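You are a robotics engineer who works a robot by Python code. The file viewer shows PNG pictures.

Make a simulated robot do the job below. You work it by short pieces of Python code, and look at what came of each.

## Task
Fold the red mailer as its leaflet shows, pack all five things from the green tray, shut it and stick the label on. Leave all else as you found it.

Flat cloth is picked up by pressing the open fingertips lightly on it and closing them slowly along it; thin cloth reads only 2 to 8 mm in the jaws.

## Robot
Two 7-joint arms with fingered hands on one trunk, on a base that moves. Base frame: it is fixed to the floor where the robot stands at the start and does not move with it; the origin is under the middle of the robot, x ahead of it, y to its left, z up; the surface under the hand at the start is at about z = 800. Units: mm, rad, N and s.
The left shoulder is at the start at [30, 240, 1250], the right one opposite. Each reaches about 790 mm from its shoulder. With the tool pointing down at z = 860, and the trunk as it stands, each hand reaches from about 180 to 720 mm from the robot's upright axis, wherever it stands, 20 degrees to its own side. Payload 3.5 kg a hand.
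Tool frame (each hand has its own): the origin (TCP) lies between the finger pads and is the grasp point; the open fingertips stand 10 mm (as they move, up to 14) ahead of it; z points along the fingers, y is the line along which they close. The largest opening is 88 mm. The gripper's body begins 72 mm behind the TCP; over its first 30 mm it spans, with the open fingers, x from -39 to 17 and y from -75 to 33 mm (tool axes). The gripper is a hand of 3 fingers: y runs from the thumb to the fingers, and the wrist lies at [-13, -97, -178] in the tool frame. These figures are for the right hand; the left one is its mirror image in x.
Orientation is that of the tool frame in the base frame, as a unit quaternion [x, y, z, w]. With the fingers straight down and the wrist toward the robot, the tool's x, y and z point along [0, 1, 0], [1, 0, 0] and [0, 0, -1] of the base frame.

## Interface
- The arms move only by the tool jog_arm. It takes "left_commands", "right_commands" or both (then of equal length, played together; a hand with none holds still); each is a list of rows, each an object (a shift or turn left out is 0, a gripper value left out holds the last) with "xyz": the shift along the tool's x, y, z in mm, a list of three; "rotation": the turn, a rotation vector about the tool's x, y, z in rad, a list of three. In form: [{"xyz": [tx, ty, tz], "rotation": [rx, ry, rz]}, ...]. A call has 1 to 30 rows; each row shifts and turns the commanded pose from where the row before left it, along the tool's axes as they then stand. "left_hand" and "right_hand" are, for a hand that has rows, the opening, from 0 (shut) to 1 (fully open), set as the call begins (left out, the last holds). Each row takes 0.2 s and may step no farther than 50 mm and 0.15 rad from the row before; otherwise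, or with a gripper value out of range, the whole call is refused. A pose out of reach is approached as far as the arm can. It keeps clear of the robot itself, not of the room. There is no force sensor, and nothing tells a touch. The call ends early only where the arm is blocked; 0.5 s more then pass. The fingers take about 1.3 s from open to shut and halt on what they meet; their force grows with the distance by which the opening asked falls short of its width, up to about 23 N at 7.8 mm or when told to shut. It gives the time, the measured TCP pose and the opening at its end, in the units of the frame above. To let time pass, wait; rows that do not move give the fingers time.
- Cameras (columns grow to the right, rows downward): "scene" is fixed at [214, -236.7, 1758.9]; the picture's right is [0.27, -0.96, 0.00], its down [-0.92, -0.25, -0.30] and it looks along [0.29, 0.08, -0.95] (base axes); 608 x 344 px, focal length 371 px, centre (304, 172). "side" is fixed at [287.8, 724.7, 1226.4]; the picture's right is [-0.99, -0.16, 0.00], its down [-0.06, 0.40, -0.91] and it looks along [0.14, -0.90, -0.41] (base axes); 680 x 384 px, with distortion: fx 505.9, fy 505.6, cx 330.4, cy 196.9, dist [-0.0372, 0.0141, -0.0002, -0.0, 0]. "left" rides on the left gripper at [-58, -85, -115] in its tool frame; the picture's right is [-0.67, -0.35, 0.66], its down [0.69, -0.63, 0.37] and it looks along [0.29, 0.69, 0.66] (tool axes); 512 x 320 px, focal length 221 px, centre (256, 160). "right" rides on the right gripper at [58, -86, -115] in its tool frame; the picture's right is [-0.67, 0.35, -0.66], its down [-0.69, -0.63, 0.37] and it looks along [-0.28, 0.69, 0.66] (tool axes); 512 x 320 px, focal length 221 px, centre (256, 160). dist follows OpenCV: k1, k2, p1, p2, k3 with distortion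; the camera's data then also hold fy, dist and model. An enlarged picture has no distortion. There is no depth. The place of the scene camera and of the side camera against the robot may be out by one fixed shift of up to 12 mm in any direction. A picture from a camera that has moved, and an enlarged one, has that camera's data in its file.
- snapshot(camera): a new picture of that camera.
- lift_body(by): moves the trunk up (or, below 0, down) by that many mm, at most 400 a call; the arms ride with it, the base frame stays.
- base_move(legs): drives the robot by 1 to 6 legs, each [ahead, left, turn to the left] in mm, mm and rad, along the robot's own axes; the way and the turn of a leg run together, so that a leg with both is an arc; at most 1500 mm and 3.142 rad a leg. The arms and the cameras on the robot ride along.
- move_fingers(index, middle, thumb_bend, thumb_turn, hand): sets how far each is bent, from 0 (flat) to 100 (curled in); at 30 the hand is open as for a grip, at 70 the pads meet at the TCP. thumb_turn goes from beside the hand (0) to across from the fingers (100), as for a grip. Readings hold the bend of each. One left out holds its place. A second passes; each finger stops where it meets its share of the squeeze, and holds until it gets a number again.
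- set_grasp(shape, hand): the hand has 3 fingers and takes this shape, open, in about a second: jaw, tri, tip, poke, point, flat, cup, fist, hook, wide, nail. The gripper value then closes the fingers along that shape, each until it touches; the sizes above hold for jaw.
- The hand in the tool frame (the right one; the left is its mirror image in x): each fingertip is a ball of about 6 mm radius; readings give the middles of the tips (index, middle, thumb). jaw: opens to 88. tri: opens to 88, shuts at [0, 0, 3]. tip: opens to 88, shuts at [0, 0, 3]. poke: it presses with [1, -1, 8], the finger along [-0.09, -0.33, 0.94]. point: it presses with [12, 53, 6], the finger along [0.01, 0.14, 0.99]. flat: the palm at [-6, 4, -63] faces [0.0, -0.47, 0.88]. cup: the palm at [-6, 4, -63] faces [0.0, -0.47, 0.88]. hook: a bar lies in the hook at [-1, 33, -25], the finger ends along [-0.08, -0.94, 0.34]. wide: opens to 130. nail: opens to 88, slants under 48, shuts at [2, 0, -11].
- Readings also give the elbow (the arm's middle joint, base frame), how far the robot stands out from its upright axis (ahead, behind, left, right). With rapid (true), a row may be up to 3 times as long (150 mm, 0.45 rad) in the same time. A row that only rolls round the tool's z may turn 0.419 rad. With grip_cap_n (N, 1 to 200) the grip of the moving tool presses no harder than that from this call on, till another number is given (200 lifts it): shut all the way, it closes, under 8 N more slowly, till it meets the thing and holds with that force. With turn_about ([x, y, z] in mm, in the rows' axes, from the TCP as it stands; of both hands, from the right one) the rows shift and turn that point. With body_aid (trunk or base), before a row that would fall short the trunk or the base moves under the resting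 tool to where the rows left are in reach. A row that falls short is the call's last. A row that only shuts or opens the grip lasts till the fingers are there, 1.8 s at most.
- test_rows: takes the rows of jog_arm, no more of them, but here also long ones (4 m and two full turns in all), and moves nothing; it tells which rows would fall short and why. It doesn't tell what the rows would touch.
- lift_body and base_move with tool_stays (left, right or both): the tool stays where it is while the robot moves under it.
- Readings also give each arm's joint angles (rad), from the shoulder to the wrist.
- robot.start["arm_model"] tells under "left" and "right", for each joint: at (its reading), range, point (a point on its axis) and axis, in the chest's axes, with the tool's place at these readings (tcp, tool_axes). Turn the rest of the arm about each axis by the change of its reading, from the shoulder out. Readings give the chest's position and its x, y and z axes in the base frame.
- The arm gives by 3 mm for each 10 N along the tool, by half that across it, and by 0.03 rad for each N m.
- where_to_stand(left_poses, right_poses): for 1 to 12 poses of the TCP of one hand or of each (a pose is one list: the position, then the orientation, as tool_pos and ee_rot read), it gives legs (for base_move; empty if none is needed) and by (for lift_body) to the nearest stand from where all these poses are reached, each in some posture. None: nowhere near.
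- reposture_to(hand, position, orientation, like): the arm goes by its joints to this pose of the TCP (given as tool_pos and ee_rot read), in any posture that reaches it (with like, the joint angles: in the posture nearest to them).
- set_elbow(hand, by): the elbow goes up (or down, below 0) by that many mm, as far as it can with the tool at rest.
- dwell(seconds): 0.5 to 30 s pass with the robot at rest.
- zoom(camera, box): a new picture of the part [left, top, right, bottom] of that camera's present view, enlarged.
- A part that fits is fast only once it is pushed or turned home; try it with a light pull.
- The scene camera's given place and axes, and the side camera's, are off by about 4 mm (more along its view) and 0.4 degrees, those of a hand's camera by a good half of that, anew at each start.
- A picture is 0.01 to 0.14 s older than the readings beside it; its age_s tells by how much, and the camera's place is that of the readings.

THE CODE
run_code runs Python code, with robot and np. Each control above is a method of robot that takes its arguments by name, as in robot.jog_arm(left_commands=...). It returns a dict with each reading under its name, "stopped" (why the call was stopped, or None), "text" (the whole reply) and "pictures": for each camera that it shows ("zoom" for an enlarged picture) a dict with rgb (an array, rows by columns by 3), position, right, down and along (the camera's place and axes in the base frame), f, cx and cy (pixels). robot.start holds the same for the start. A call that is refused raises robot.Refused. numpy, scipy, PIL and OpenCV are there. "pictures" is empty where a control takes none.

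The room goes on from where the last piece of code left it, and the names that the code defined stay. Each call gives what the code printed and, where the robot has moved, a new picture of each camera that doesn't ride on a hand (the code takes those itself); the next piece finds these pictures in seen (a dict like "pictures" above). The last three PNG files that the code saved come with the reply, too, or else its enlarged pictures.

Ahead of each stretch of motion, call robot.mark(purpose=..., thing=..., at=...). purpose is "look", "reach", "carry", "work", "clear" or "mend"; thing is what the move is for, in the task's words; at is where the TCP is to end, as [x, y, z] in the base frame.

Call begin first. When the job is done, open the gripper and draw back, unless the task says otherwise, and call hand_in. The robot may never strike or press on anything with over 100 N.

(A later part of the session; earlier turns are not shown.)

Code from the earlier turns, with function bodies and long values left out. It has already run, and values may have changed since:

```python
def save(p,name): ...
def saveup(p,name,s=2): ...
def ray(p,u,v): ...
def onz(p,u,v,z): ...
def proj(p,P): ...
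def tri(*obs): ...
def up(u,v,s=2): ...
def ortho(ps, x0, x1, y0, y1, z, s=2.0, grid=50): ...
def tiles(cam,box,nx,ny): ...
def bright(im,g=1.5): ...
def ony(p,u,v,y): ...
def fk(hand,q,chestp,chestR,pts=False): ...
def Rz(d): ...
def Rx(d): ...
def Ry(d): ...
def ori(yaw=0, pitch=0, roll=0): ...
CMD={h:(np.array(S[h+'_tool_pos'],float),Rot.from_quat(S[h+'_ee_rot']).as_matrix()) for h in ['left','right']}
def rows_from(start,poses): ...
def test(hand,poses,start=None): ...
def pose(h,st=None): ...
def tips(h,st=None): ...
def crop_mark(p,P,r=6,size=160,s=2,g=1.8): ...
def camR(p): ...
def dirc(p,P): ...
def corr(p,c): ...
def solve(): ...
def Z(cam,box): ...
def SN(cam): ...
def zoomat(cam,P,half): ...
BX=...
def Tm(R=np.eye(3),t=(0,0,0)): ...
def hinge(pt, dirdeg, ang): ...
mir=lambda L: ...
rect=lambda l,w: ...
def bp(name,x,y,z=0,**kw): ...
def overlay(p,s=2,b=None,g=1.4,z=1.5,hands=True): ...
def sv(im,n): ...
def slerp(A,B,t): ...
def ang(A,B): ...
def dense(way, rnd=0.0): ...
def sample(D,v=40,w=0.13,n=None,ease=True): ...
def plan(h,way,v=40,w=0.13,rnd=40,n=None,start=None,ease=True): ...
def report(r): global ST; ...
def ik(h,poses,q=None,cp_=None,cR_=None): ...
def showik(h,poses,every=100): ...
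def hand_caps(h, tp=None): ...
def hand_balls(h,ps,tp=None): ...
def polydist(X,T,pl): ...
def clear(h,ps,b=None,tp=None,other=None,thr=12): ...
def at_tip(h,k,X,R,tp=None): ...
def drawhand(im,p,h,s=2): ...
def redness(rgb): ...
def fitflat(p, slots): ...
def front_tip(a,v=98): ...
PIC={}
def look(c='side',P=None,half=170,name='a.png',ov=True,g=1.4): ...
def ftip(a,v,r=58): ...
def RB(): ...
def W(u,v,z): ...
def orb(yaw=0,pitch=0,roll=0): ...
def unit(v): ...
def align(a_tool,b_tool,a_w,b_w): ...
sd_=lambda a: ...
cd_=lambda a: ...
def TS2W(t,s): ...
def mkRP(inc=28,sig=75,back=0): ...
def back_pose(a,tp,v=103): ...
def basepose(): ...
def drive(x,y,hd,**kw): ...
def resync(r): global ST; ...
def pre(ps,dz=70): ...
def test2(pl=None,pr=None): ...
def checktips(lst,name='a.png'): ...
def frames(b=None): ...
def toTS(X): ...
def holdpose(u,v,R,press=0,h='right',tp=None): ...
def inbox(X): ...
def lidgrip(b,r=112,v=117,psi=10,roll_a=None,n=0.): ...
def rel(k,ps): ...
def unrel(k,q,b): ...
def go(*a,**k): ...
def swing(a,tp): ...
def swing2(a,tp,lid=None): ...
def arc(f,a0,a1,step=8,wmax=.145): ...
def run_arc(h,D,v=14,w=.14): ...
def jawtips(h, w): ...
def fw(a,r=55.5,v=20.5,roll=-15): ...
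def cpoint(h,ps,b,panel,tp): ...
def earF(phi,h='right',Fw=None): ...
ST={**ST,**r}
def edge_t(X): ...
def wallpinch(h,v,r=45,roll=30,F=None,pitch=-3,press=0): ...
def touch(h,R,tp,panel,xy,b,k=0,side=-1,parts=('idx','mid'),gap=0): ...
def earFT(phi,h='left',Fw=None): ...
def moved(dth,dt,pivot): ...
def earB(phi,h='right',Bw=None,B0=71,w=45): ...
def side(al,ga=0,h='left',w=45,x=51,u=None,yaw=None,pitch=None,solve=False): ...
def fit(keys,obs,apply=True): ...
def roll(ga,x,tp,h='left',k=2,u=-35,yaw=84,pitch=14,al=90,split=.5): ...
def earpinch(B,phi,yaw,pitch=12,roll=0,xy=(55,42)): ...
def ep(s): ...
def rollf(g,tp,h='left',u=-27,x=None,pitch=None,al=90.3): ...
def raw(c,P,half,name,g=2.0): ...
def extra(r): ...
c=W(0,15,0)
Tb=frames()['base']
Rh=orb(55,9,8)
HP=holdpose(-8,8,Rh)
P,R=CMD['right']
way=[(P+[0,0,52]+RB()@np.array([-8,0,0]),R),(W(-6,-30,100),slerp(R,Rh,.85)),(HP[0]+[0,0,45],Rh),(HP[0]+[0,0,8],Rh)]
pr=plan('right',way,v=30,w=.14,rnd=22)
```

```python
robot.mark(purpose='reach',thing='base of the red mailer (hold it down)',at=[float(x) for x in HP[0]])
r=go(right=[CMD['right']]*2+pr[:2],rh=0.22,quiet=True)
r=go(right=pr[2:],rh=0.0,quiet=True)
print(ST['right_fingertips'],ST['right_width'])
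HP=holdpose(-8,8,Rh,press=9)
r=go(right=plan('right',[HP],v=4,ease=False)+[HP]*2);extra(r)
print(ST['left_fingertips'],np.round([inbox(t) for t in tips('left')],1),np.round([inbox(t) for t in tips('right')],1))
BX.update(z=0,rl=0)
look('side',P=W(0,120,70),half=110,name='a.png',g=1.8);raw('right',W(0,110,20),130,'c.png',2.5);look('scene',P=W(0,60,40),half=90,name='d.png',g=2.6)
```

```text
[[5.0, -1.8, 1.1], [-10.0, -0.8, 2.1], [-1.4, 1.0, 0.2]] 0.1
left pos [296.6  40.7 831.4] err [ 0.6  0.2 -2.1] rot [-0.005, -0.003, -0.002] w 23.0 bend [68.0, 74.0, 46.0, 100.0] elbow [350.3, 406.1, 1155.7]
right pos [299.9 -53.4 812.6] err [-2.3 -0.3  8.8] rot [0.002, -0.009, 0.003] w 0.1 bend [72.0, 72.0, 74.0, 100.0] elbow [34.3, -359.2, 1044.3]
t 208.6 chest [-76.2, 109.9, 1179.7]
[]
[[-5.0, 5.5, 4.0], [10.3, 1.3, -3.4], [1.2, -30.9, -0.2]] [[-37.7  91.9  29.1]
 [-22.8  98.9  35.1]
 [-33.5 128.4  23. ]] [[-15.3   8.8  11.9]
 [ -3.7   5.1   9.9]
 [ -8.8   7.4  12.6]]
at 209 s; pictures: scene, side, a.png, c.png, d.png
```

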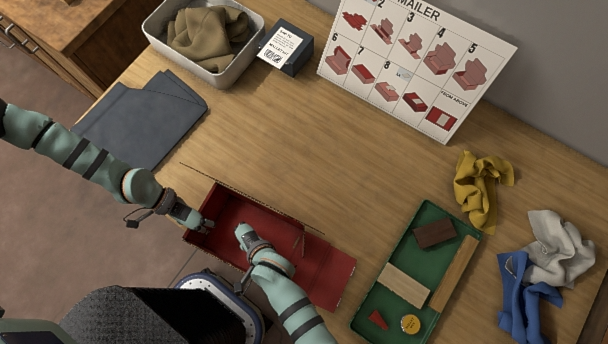

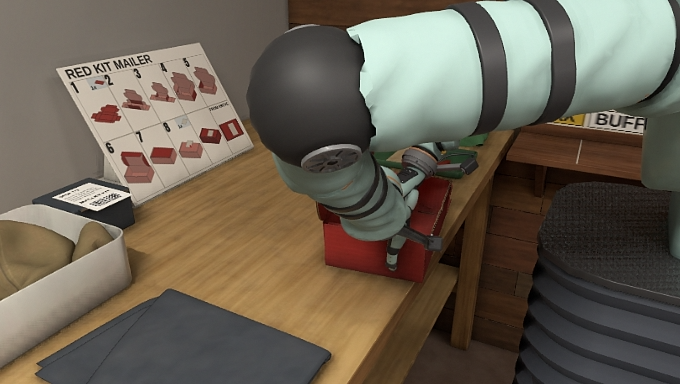

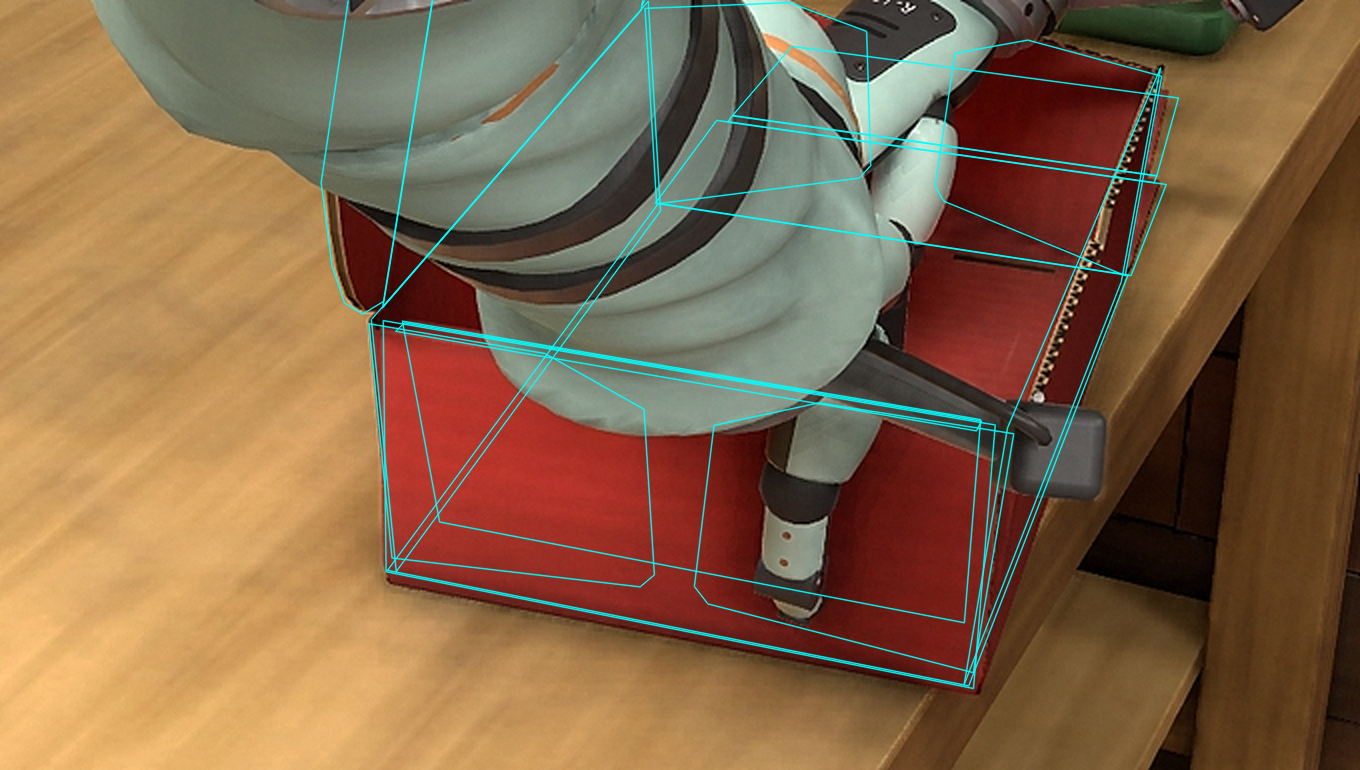

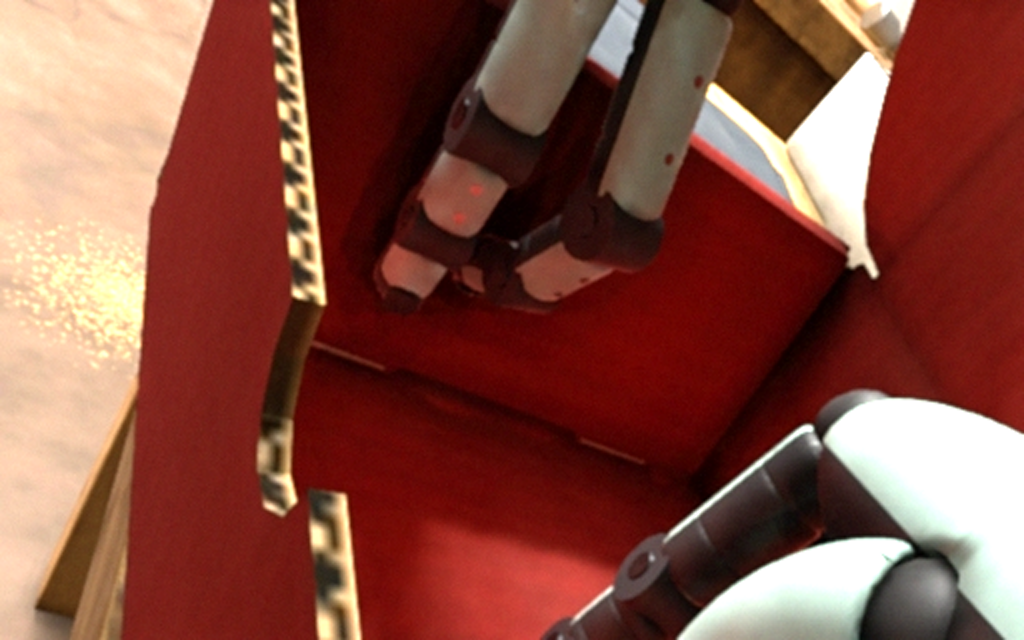

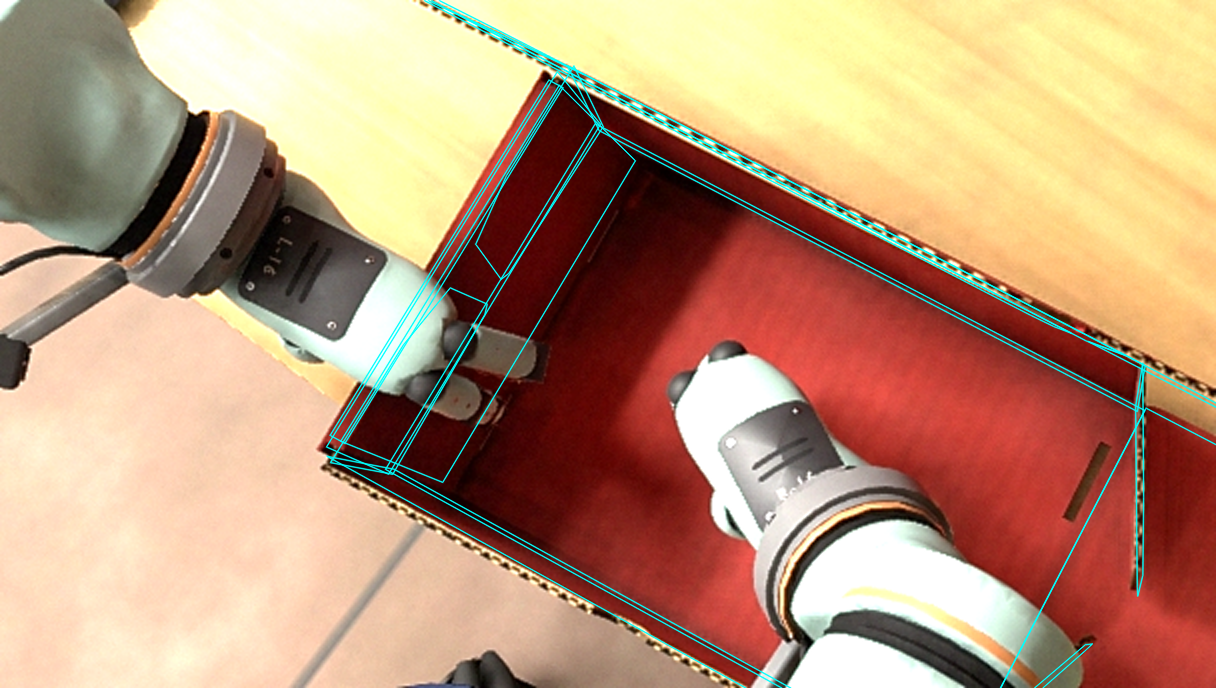

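```python
robot.mark(purpose='work',thing='left inner wall of the red mailer (press it out until the tabs drop in)',at=[float(x) for x in W(-28,120,32)])
r=robot.move_fingers(index=67,middle=67,thumb_bend=20,hand='left');report(r)
tp=np.array(ST['left_fingertips']);print(tp,np.round([inbox(t) for t in tips('left')],1))
raw('right',W(0,110,20),130,'c.png',2.5);look('scene',P=W(0,60,40),half=90,name='d.png',g=2.6)
```

```text
left pos [296.3  40.  832.2] err [ 0.3 -0.5 -1.3] rot [0.002, -0.001, -0.0] w 48.5 bend [70.0, 68.0, 19.0, 100.0] elbow [351.5, 405.2, 1155.9]
right pos [299.8 -53.5 812.5] err [-2.4 -0.4  8.7] rot [0.005, -0.008, 0.003] w 0.1 bend [72.0, 72.0, 74.0, 100.0] elbow [35.4, -358.6, 1042.9]
t 209.9 chest [-76.2, 110.3, 1179.7]
[[ -6.3   8.    3.5]
 [ 11.6  10.3   2.5]
 [  5.4 -54.2  -0.9]] [[-39.   88.9  31. ]
 [-21.   88.   32.6]
 [-30.9 150.5  18.2]]
at 210 s; pictures: scene, side, c.png, d.png
```

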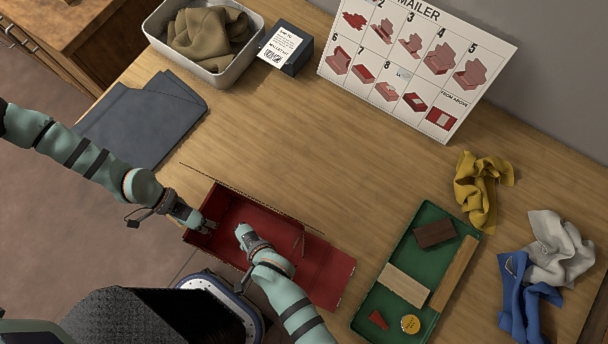

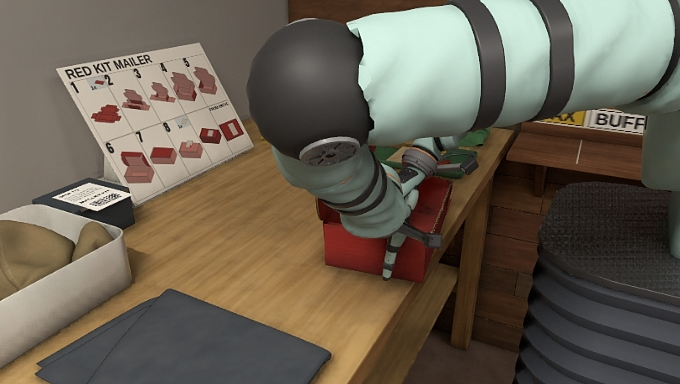

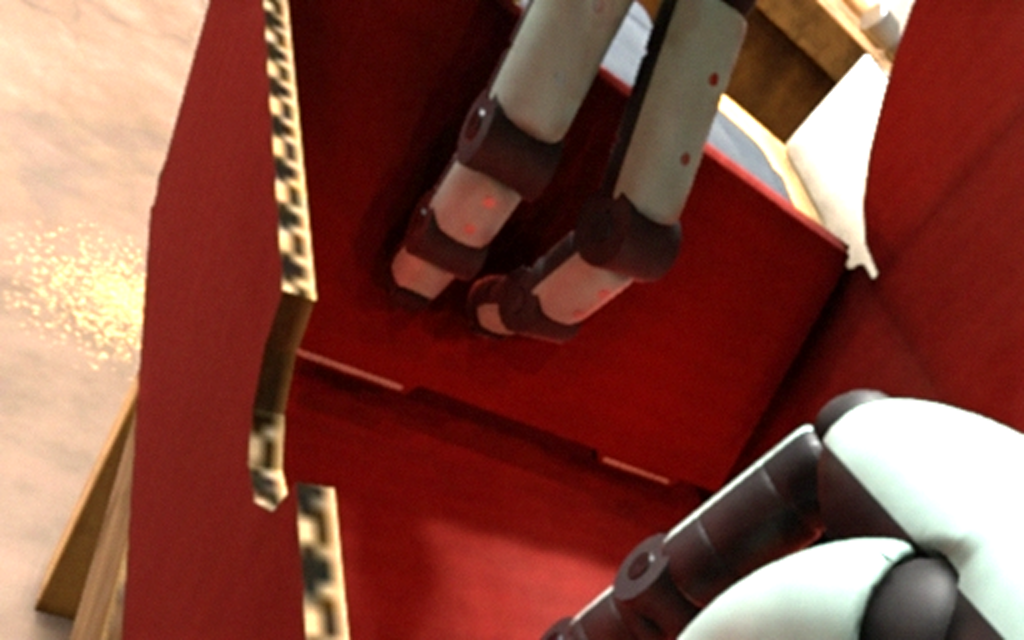

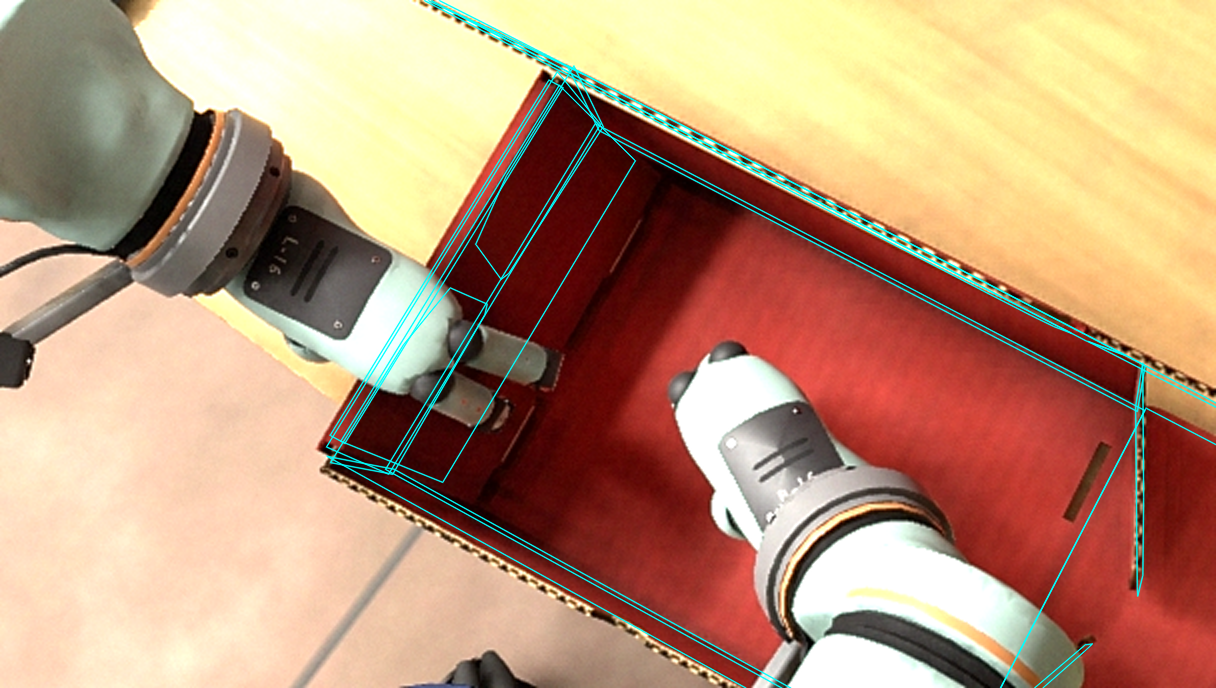

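```python
qf=tp[:2].mean(0)
def fpose(u,v,z,pitch,yaw=-89,q=None):
    R=orb(yaw,pitch,0);return (W(u,v,z)-R@(qf if q is None else q),R)
print(inbox(CMD['left'][0]+CMD['left'][1]@qf))
D=[fpose(-29,89,28,14),fpose(-28,91,24,12),fpose(-28,95,22,11),fpose(-28,99,22,10),fpose(-28,103,23,10),fpose(-28,106.5,24.5,10),fpose(-28,109,26,10),fpose(-28,109,26,10)]
r=go(left=D);extra(r)
print(ST['left_fingertips'],np.round([inbox(t) for t in tips('left')],1),np.round([inbox(t) for t in tips('right')],1))
raw('right',W(0,110,20),130,'c.png',2.5);look('scene',P=W(0,60,40),half=90,name='d.png',g=2.6);look('side',P=W(0,120,70),half=110,name='a.png',g=1.8)
```

```text
[-30.3  88.9  33.1]
left pos [302.8  56.2 826.5] err [-0.1 -3.5 -0.9] rot [-0.002, 0.001, -0.002] w 51.0 bend [66.0, 68.0, 19.0, 100.0] elbow [358.3, 384.5, 1185.9]
right pos [300.7 -52.5 812.6] err [-1.5  0.6  8.8] rot [0.008, -0.01, 0.007] w 0.1 bend [72.0, 72.0, 75.0, 100.0] elbow [34.3, -356.4, 1044.5]
t 212.0 chest [-74.2, 108.7, 1179.0]
[]
[[-5.6, 9.2, 3.7], [11.5, 8.8, 2.2], [5.4, -54.2, -0.9]] [[-35.7 105.3  24.5]
 [-18.6 106.2  25.9]
 [-25.6 168.6  17.8]] [[-14.8   9.8  11.9]
 [ -3.1   6.2   9.8]
 [ -8.2   8.5  12.6]]
at 212 s; pictures: scene, side, c.png, d.png, a.png
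```

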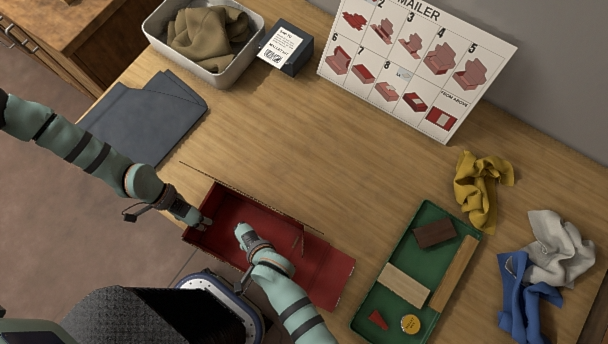

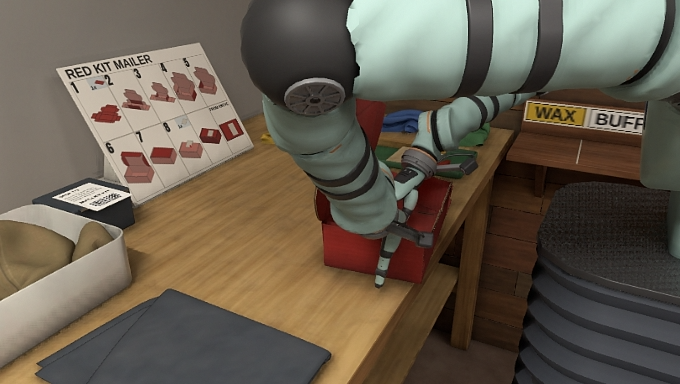

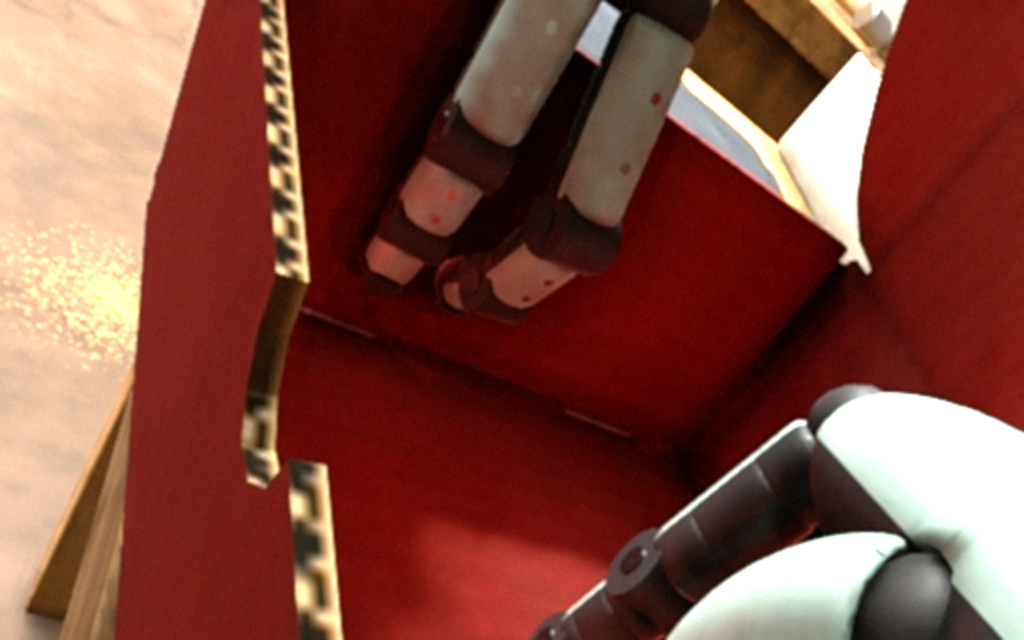

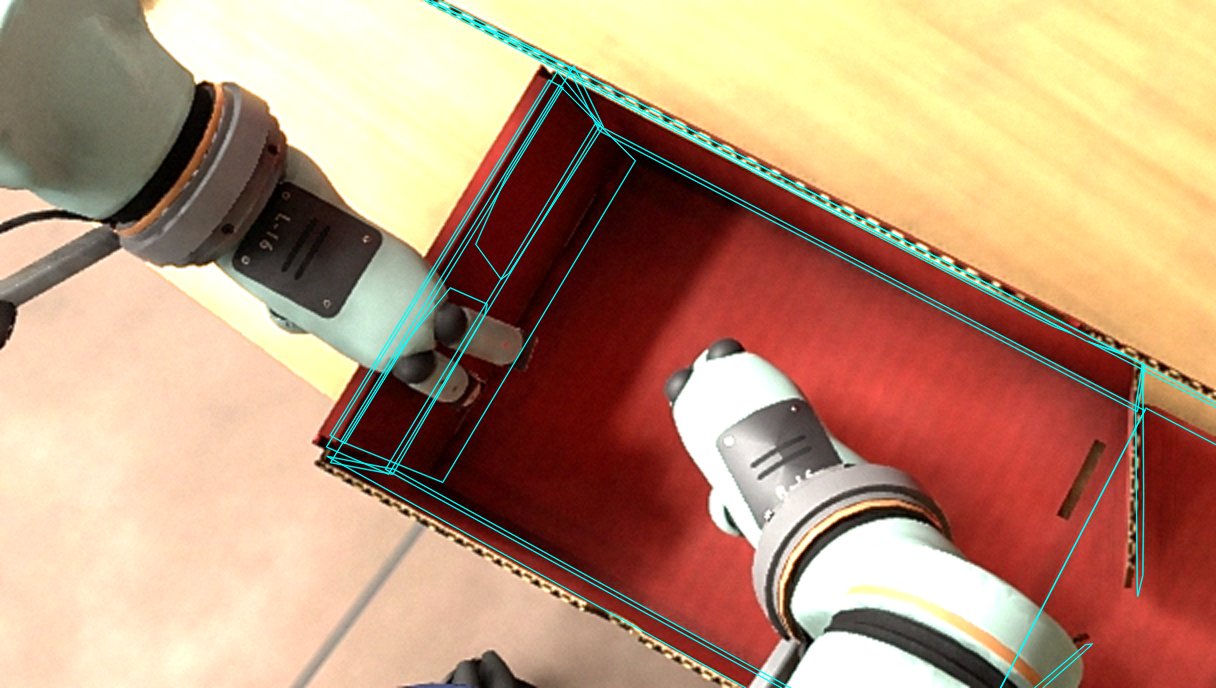

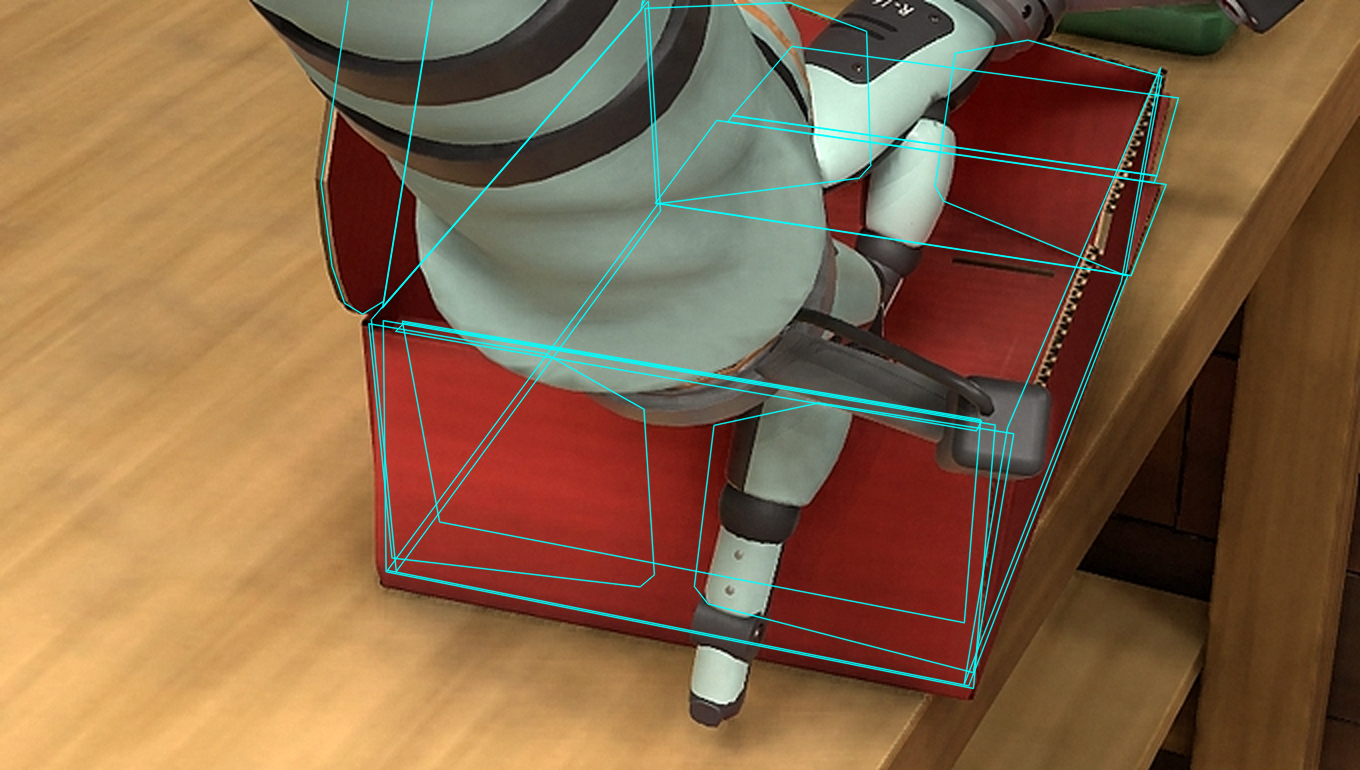

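```python
D=[fpose(-28,112,27,10),fpose(-28,115,28,10),fpose(-28,118,28.5,10),fpose(-28,118,28.5,10),fpose(-28,118,28.5,10)]
r=go(left=D);extra(r);print({k:v for k,v in r.items() if k not in ST or 'click' in str(v)}.keys())
print(ST['left_fingertips'],np.round([inbox(t) for t in tips('left')],1),np.round([inbox(t) for t in tips('right')],1))
raw('right',W(0,110,20),130,'c.png',2.5);look('scene',P=W(0,60,40),half=90,name='d.png',g=2.6);look('side',P=W(0,120,70),half=110,name='a.png',g=1.8)
```

```text
left pos [304.1  65.8 829.4] err [-0.7 -2.7 -0.5] rot [-0.001, -0.001, -0.006] w 50.9 bend [66.0, 68.0, 19.0, 100.0] elbow [357.2, 393.9, 1187.5]
right pos [300.9 -52.  812.6] err [-1.3  1.1  8.8] rot [0.01, -0.01, 0.005] w 0.1 bend [72.0, 72.0, 75.0, 100.0] elbow [30.8, -359.0, 1046.1]
t 213.3 chest [-74.2, 109.0, 1179.0]
[]
dict_keys([])
[[-5.6, 9.2, 3.7], [12.7, 8.2, 1.8], [5.4, -54.2, -0.9]] [[-36.4 115.   27.4]
 [-18.1 116.5  29.1]
 [-26.1 178.3  20.9]] [[-14.7  10.4  11.9]
 [ -3.    6.7   9.8]
 [ -8.1   9.   12.6]]
at 213 s; pictures: scene, side, c.png, d.png, a.png
```

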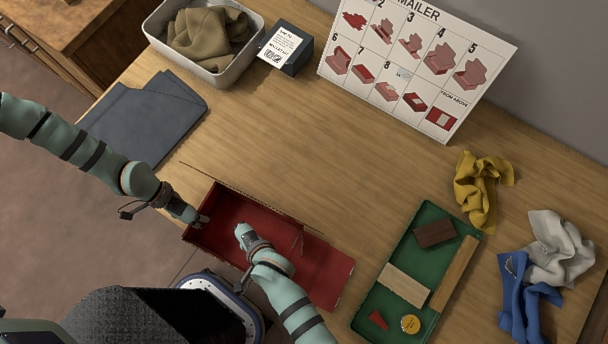

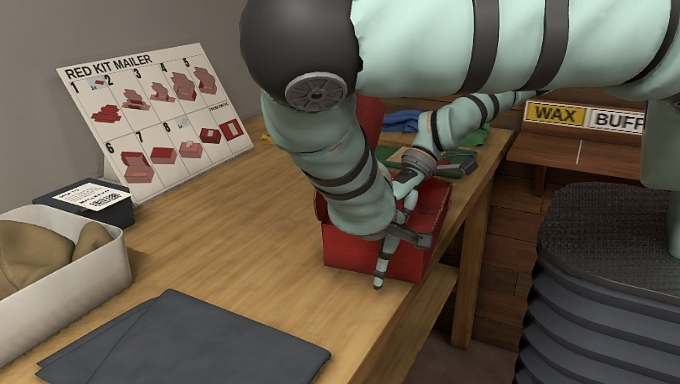

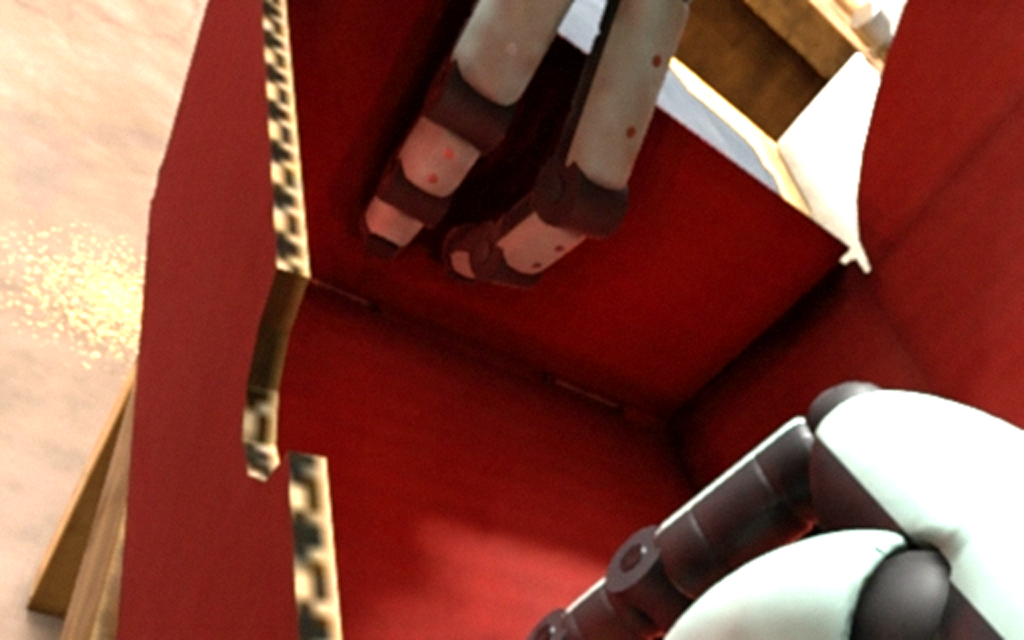

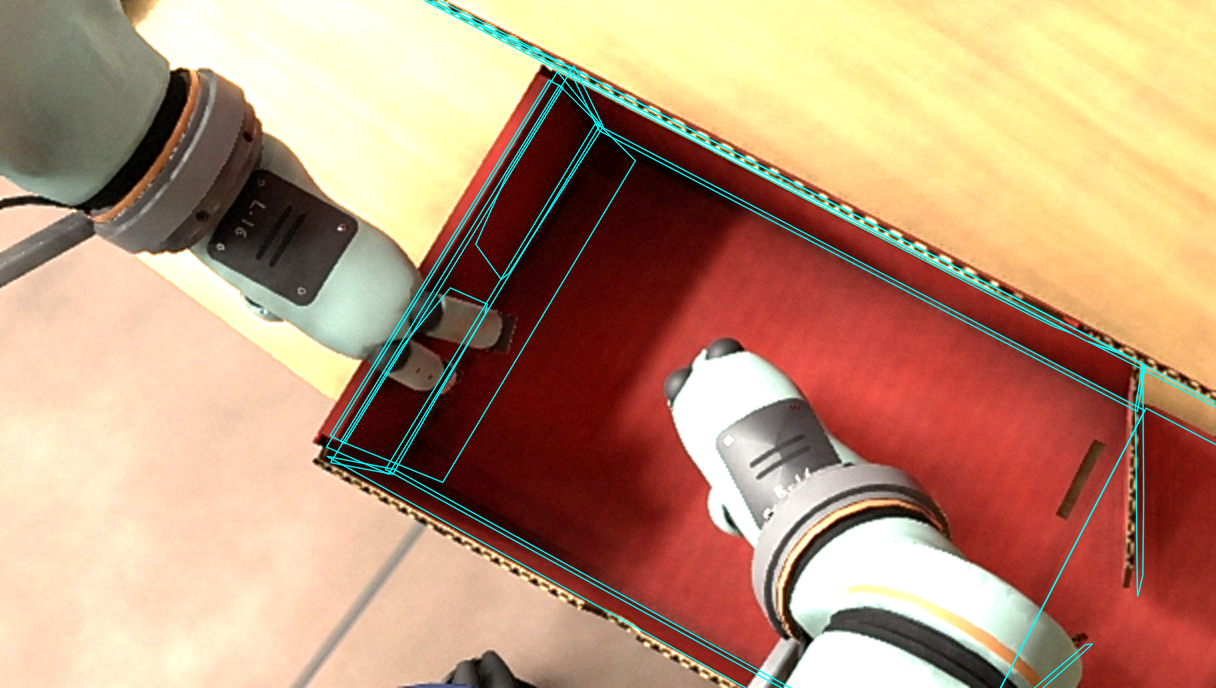

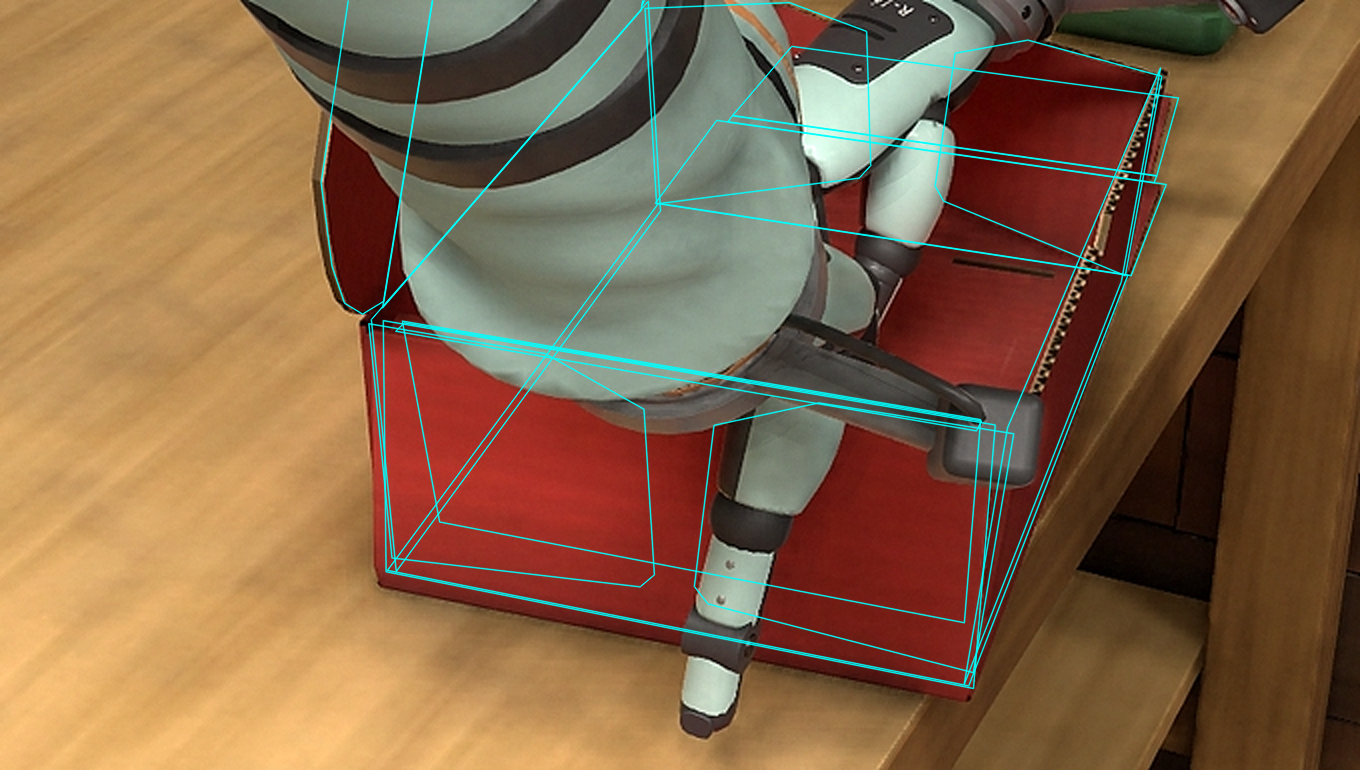

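```python
print(r['text'])
fit(['x','y','th'],[('a','base',(77.5,124.2,-1.5),(380,586)),('a','base',(-77.5,124.2,-1.5),(968,701)),('a','base',(-40.7,-117),(1003,267)),('d','base',(-40.7,-117),(1081,479))])
fit(['oL','F','B'],[('d','oL',(74,-77.5,-1.5),(542,68)),('d','oL',(74,77.5,-1.5),(315,439)),('d','F',(73,-120.3,0),(316,459)),('a','F',(73,120.3,0),(1164,70)),('a','B',(73,120.3,0),(362,319))])
print(np.round([inbox(t) for t in tips('left')],1))
BX.update(sL=90,iL=90)
p=raw('right',W(40,117,3),45,'c.png',4.5);sv(overlay(p,g=4.5),'e.png');look('left',P=W(-60,120,60),half=120,name='b.png',g=2)
```

```text
time_s: 213.3
left_tool_pos: [304.1, 65.8, 829.4]
left_ee_rot: [0.991, -0.099, -0.008, 0.087]
left_width: 50.9
left_shape: fingers
left_bend: [66.0, 68.0, 19.0, 100.0]
left_fingertips: [[-5.6, 9.2, 3.7], [12.7, 8.2, 1.8], [5.4, -54.2, -0.9]]
left_joint angles: [1.484, 1.052, -2.032, 2.028, 0.037, -0.016, 1.187]
left_elbow: [357.2, 393.9, 1187.5]
right_tool_pos: [300.9, -52.0, 812.6]
right_ee_rot: [0.389, 0.915, 0.106, -0.03]
right_width: 0.1
right_shape: jaw
right_bend: [72.0, 72.0, 75.0, 100.0]
right_fingertips: [[5.0, -1.8, 1.1], [-6.9, 1.4, 2.1], [-1.1, 0.9, 0.0]]
right_joint angles: [0.955, 0.778, -1.279, 1.813, 1.26, -0.616, 0.262]
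right_elbow: [30.8, -359.0, 1046.1]
left joints allow a turn about the tool's z of: [3.665, -1.92]
trunk travel left (down, up): [-255.0, 199.0]
robot x, y, heading: [-78.8, 113.6, -0.381]
stands out: [449.0, 255.0, 499.0, 454.0]
chest position: [-74.2, 109.0, 1179.0]
chest axes: [[0.9234, -0.3685, -0.1072], [0.3707, 0.9287, 0.0005], [0.0994, -0.0402, 0.9942]]
{'x': 312.6, 'y': -63.3, 'th': -0.1781} res mm [ 0.9  1.7  6.2 75.8]
{'oL': 87.6, 'F': 80.2, 'B': 85.4} res mm [2.7 1.9 7.9 0.8 1.1]
[[-37.1 116.   27.4]
 [-18.7 116.9  29.1]
 [-24.7 179.   20.9]]
at 213 s; pictures: c.png, e.png, b.png
```

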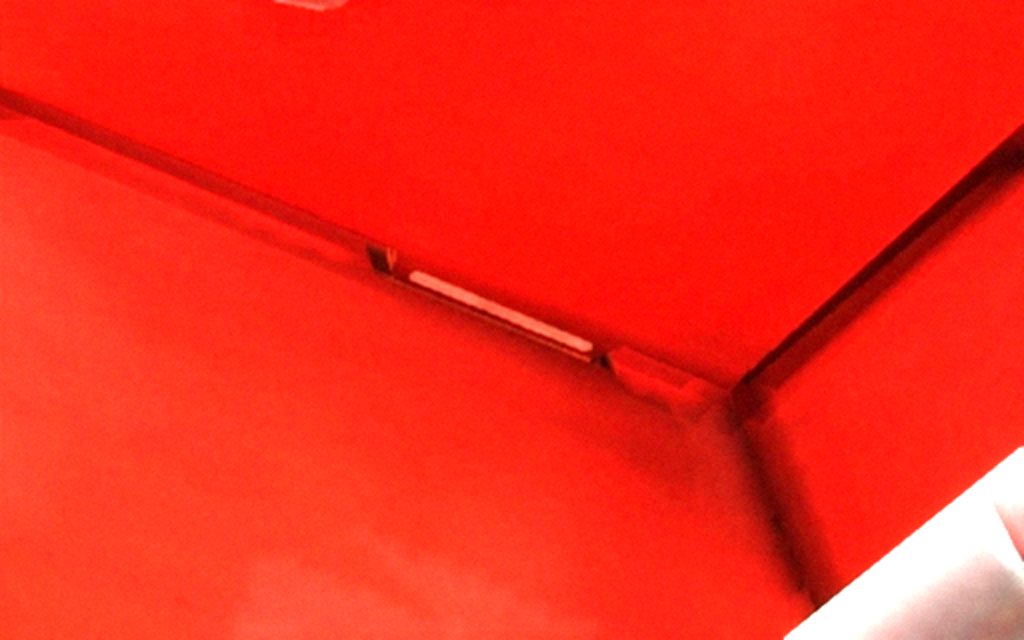

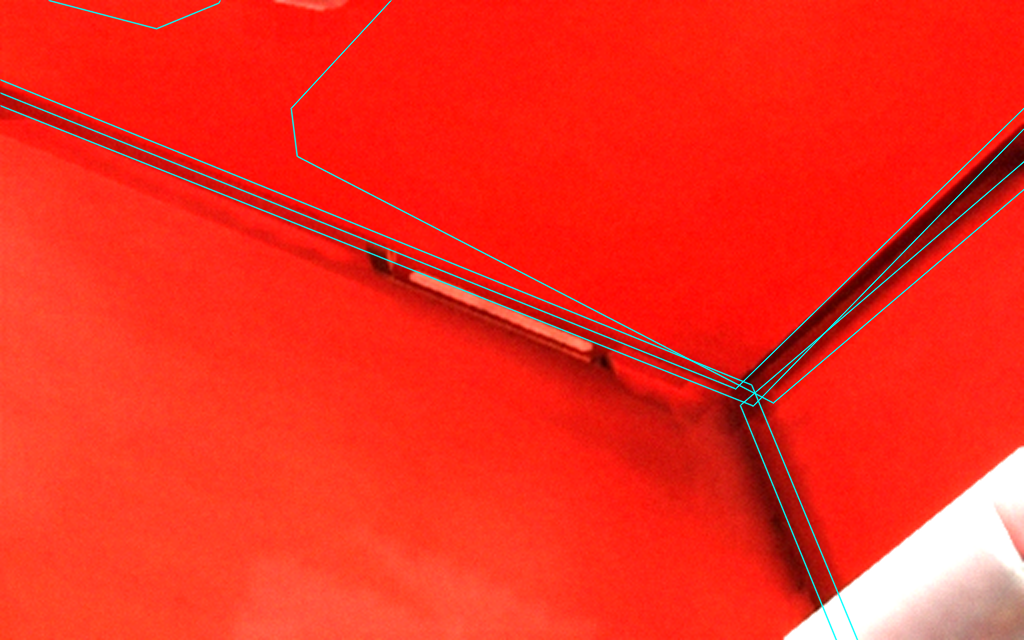

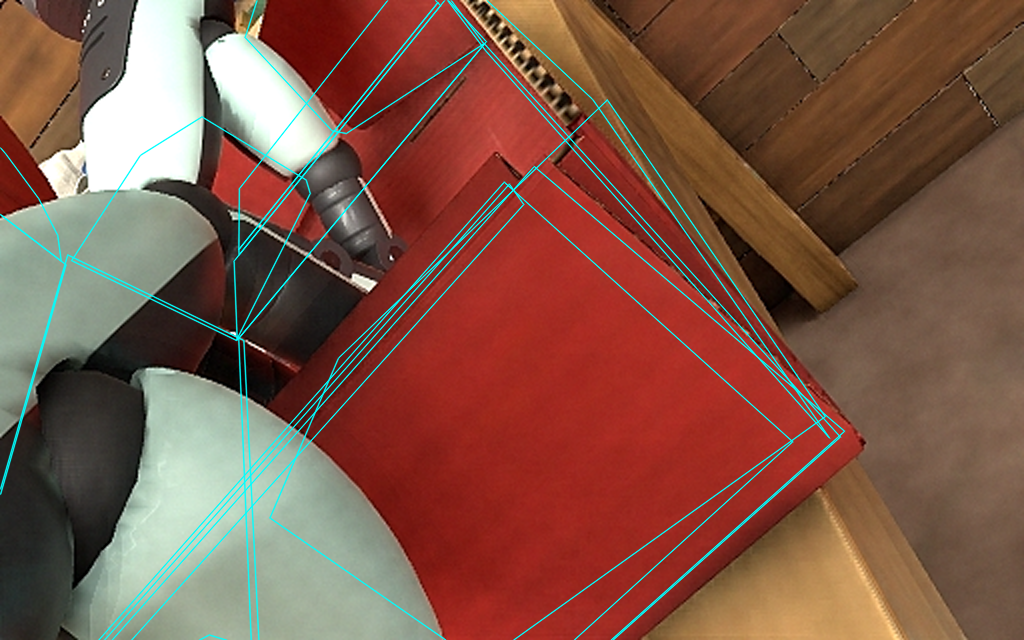

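```python
P,R=CMD['left']
D=[(P+[0,0,-d],R) for d in (3,6,9,11,11,11)]
r=go(left=D);extra(r)
print(ST['left_fingertips'],np.round([inbox(t) for t in tips('left')],1))
fit(['x','y','th'],[('a','base',(77.5,124.2,-1.5),(380,586)),('a','base',(-77.5,124.2,-1.5),(968,701)),('a','base',(-40.7,-117),(1003,267)),('d','base',(40.7,-117),(1081,479))])
p=raw('right',W(40,117,3),45,'c.png',4.5);raw('right',W(0,110,20),130,'e.png',2.5);look('left',P=W(-60,120,60),half=120,name='b.png',g=2)
```

```text
left pos [304.7  65.6 820.5] err [-0.1 -2.9  1.6] rot [-0.005, -0.001, -0.002] w 50.0 bend [67.0, 68.0, 19.0, 100.0] elbow [356.8, 394.1, 1183.0]
right pos [300.8 -52.  812.5] err [-1.4  1.1  8.7] rot [0.007, -0.011, 0.005] w 0.1 bend [72.0, 72.0, 75.0, 100.0] elbow [33.4, -357.6, 1044.5]
t 215.0 chest [-75.3, 109.3, 1179.8]
[]
[[-6.3, 8.2, 4.8], [10.6, 10.2, 1.0], [5.4, -54.2, -0.9]] [[-37.1 116.7  17.2]
 [-20.2 115.1  21.3]
 [-24.3 178.9  11.7]]
{'x': 309.6, 'y': -60.3, 'th': -0.2024} res mm [0.8 0.8 0.1 0.7]
at 215 s; pictures: scene, side, c.png, e.png, b.png
```

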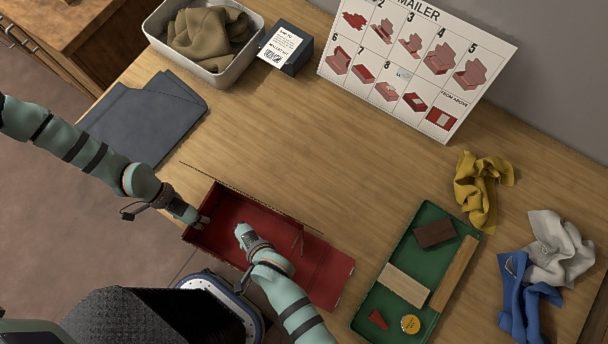

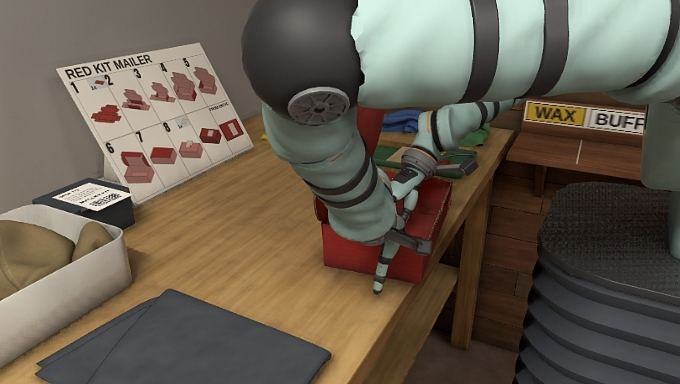

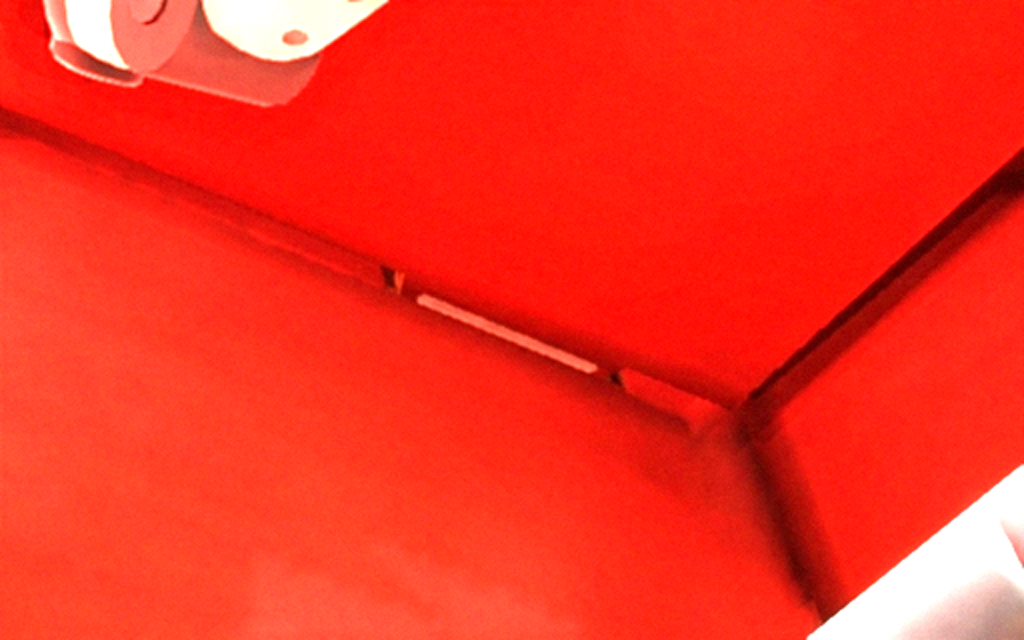

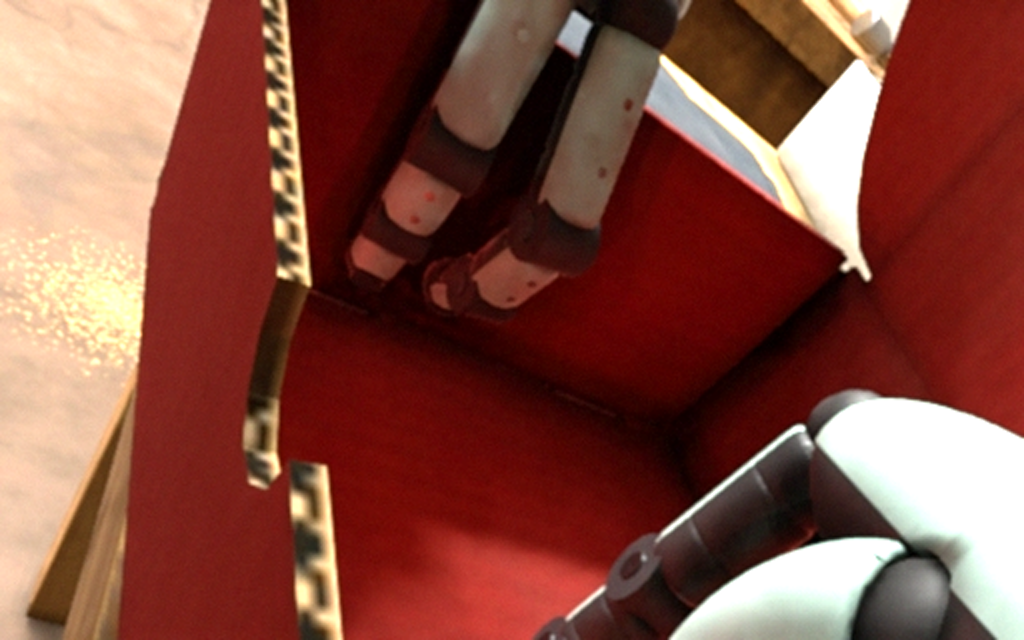

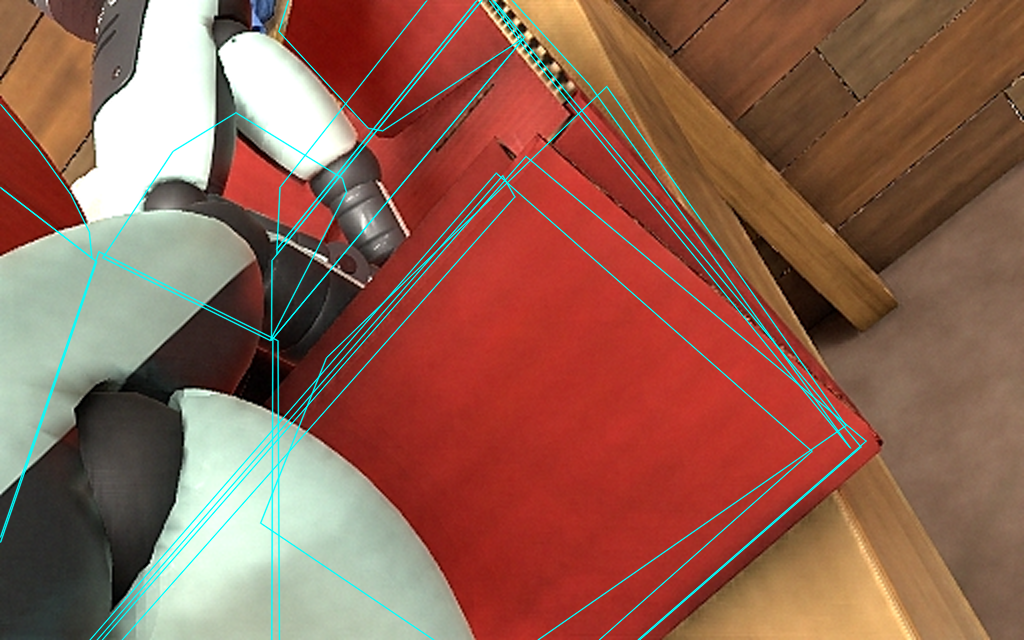

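```python
import inspect
look('scene',W(0,0,30),260,name='a.png',ov=False)
look('side',W(0,0,30),260,name='b.png',ov=False)
look('right',None,None,name='c.png',ov=False)
```

```text
at 215 s; pictures: a.png, b.png, c.png
```

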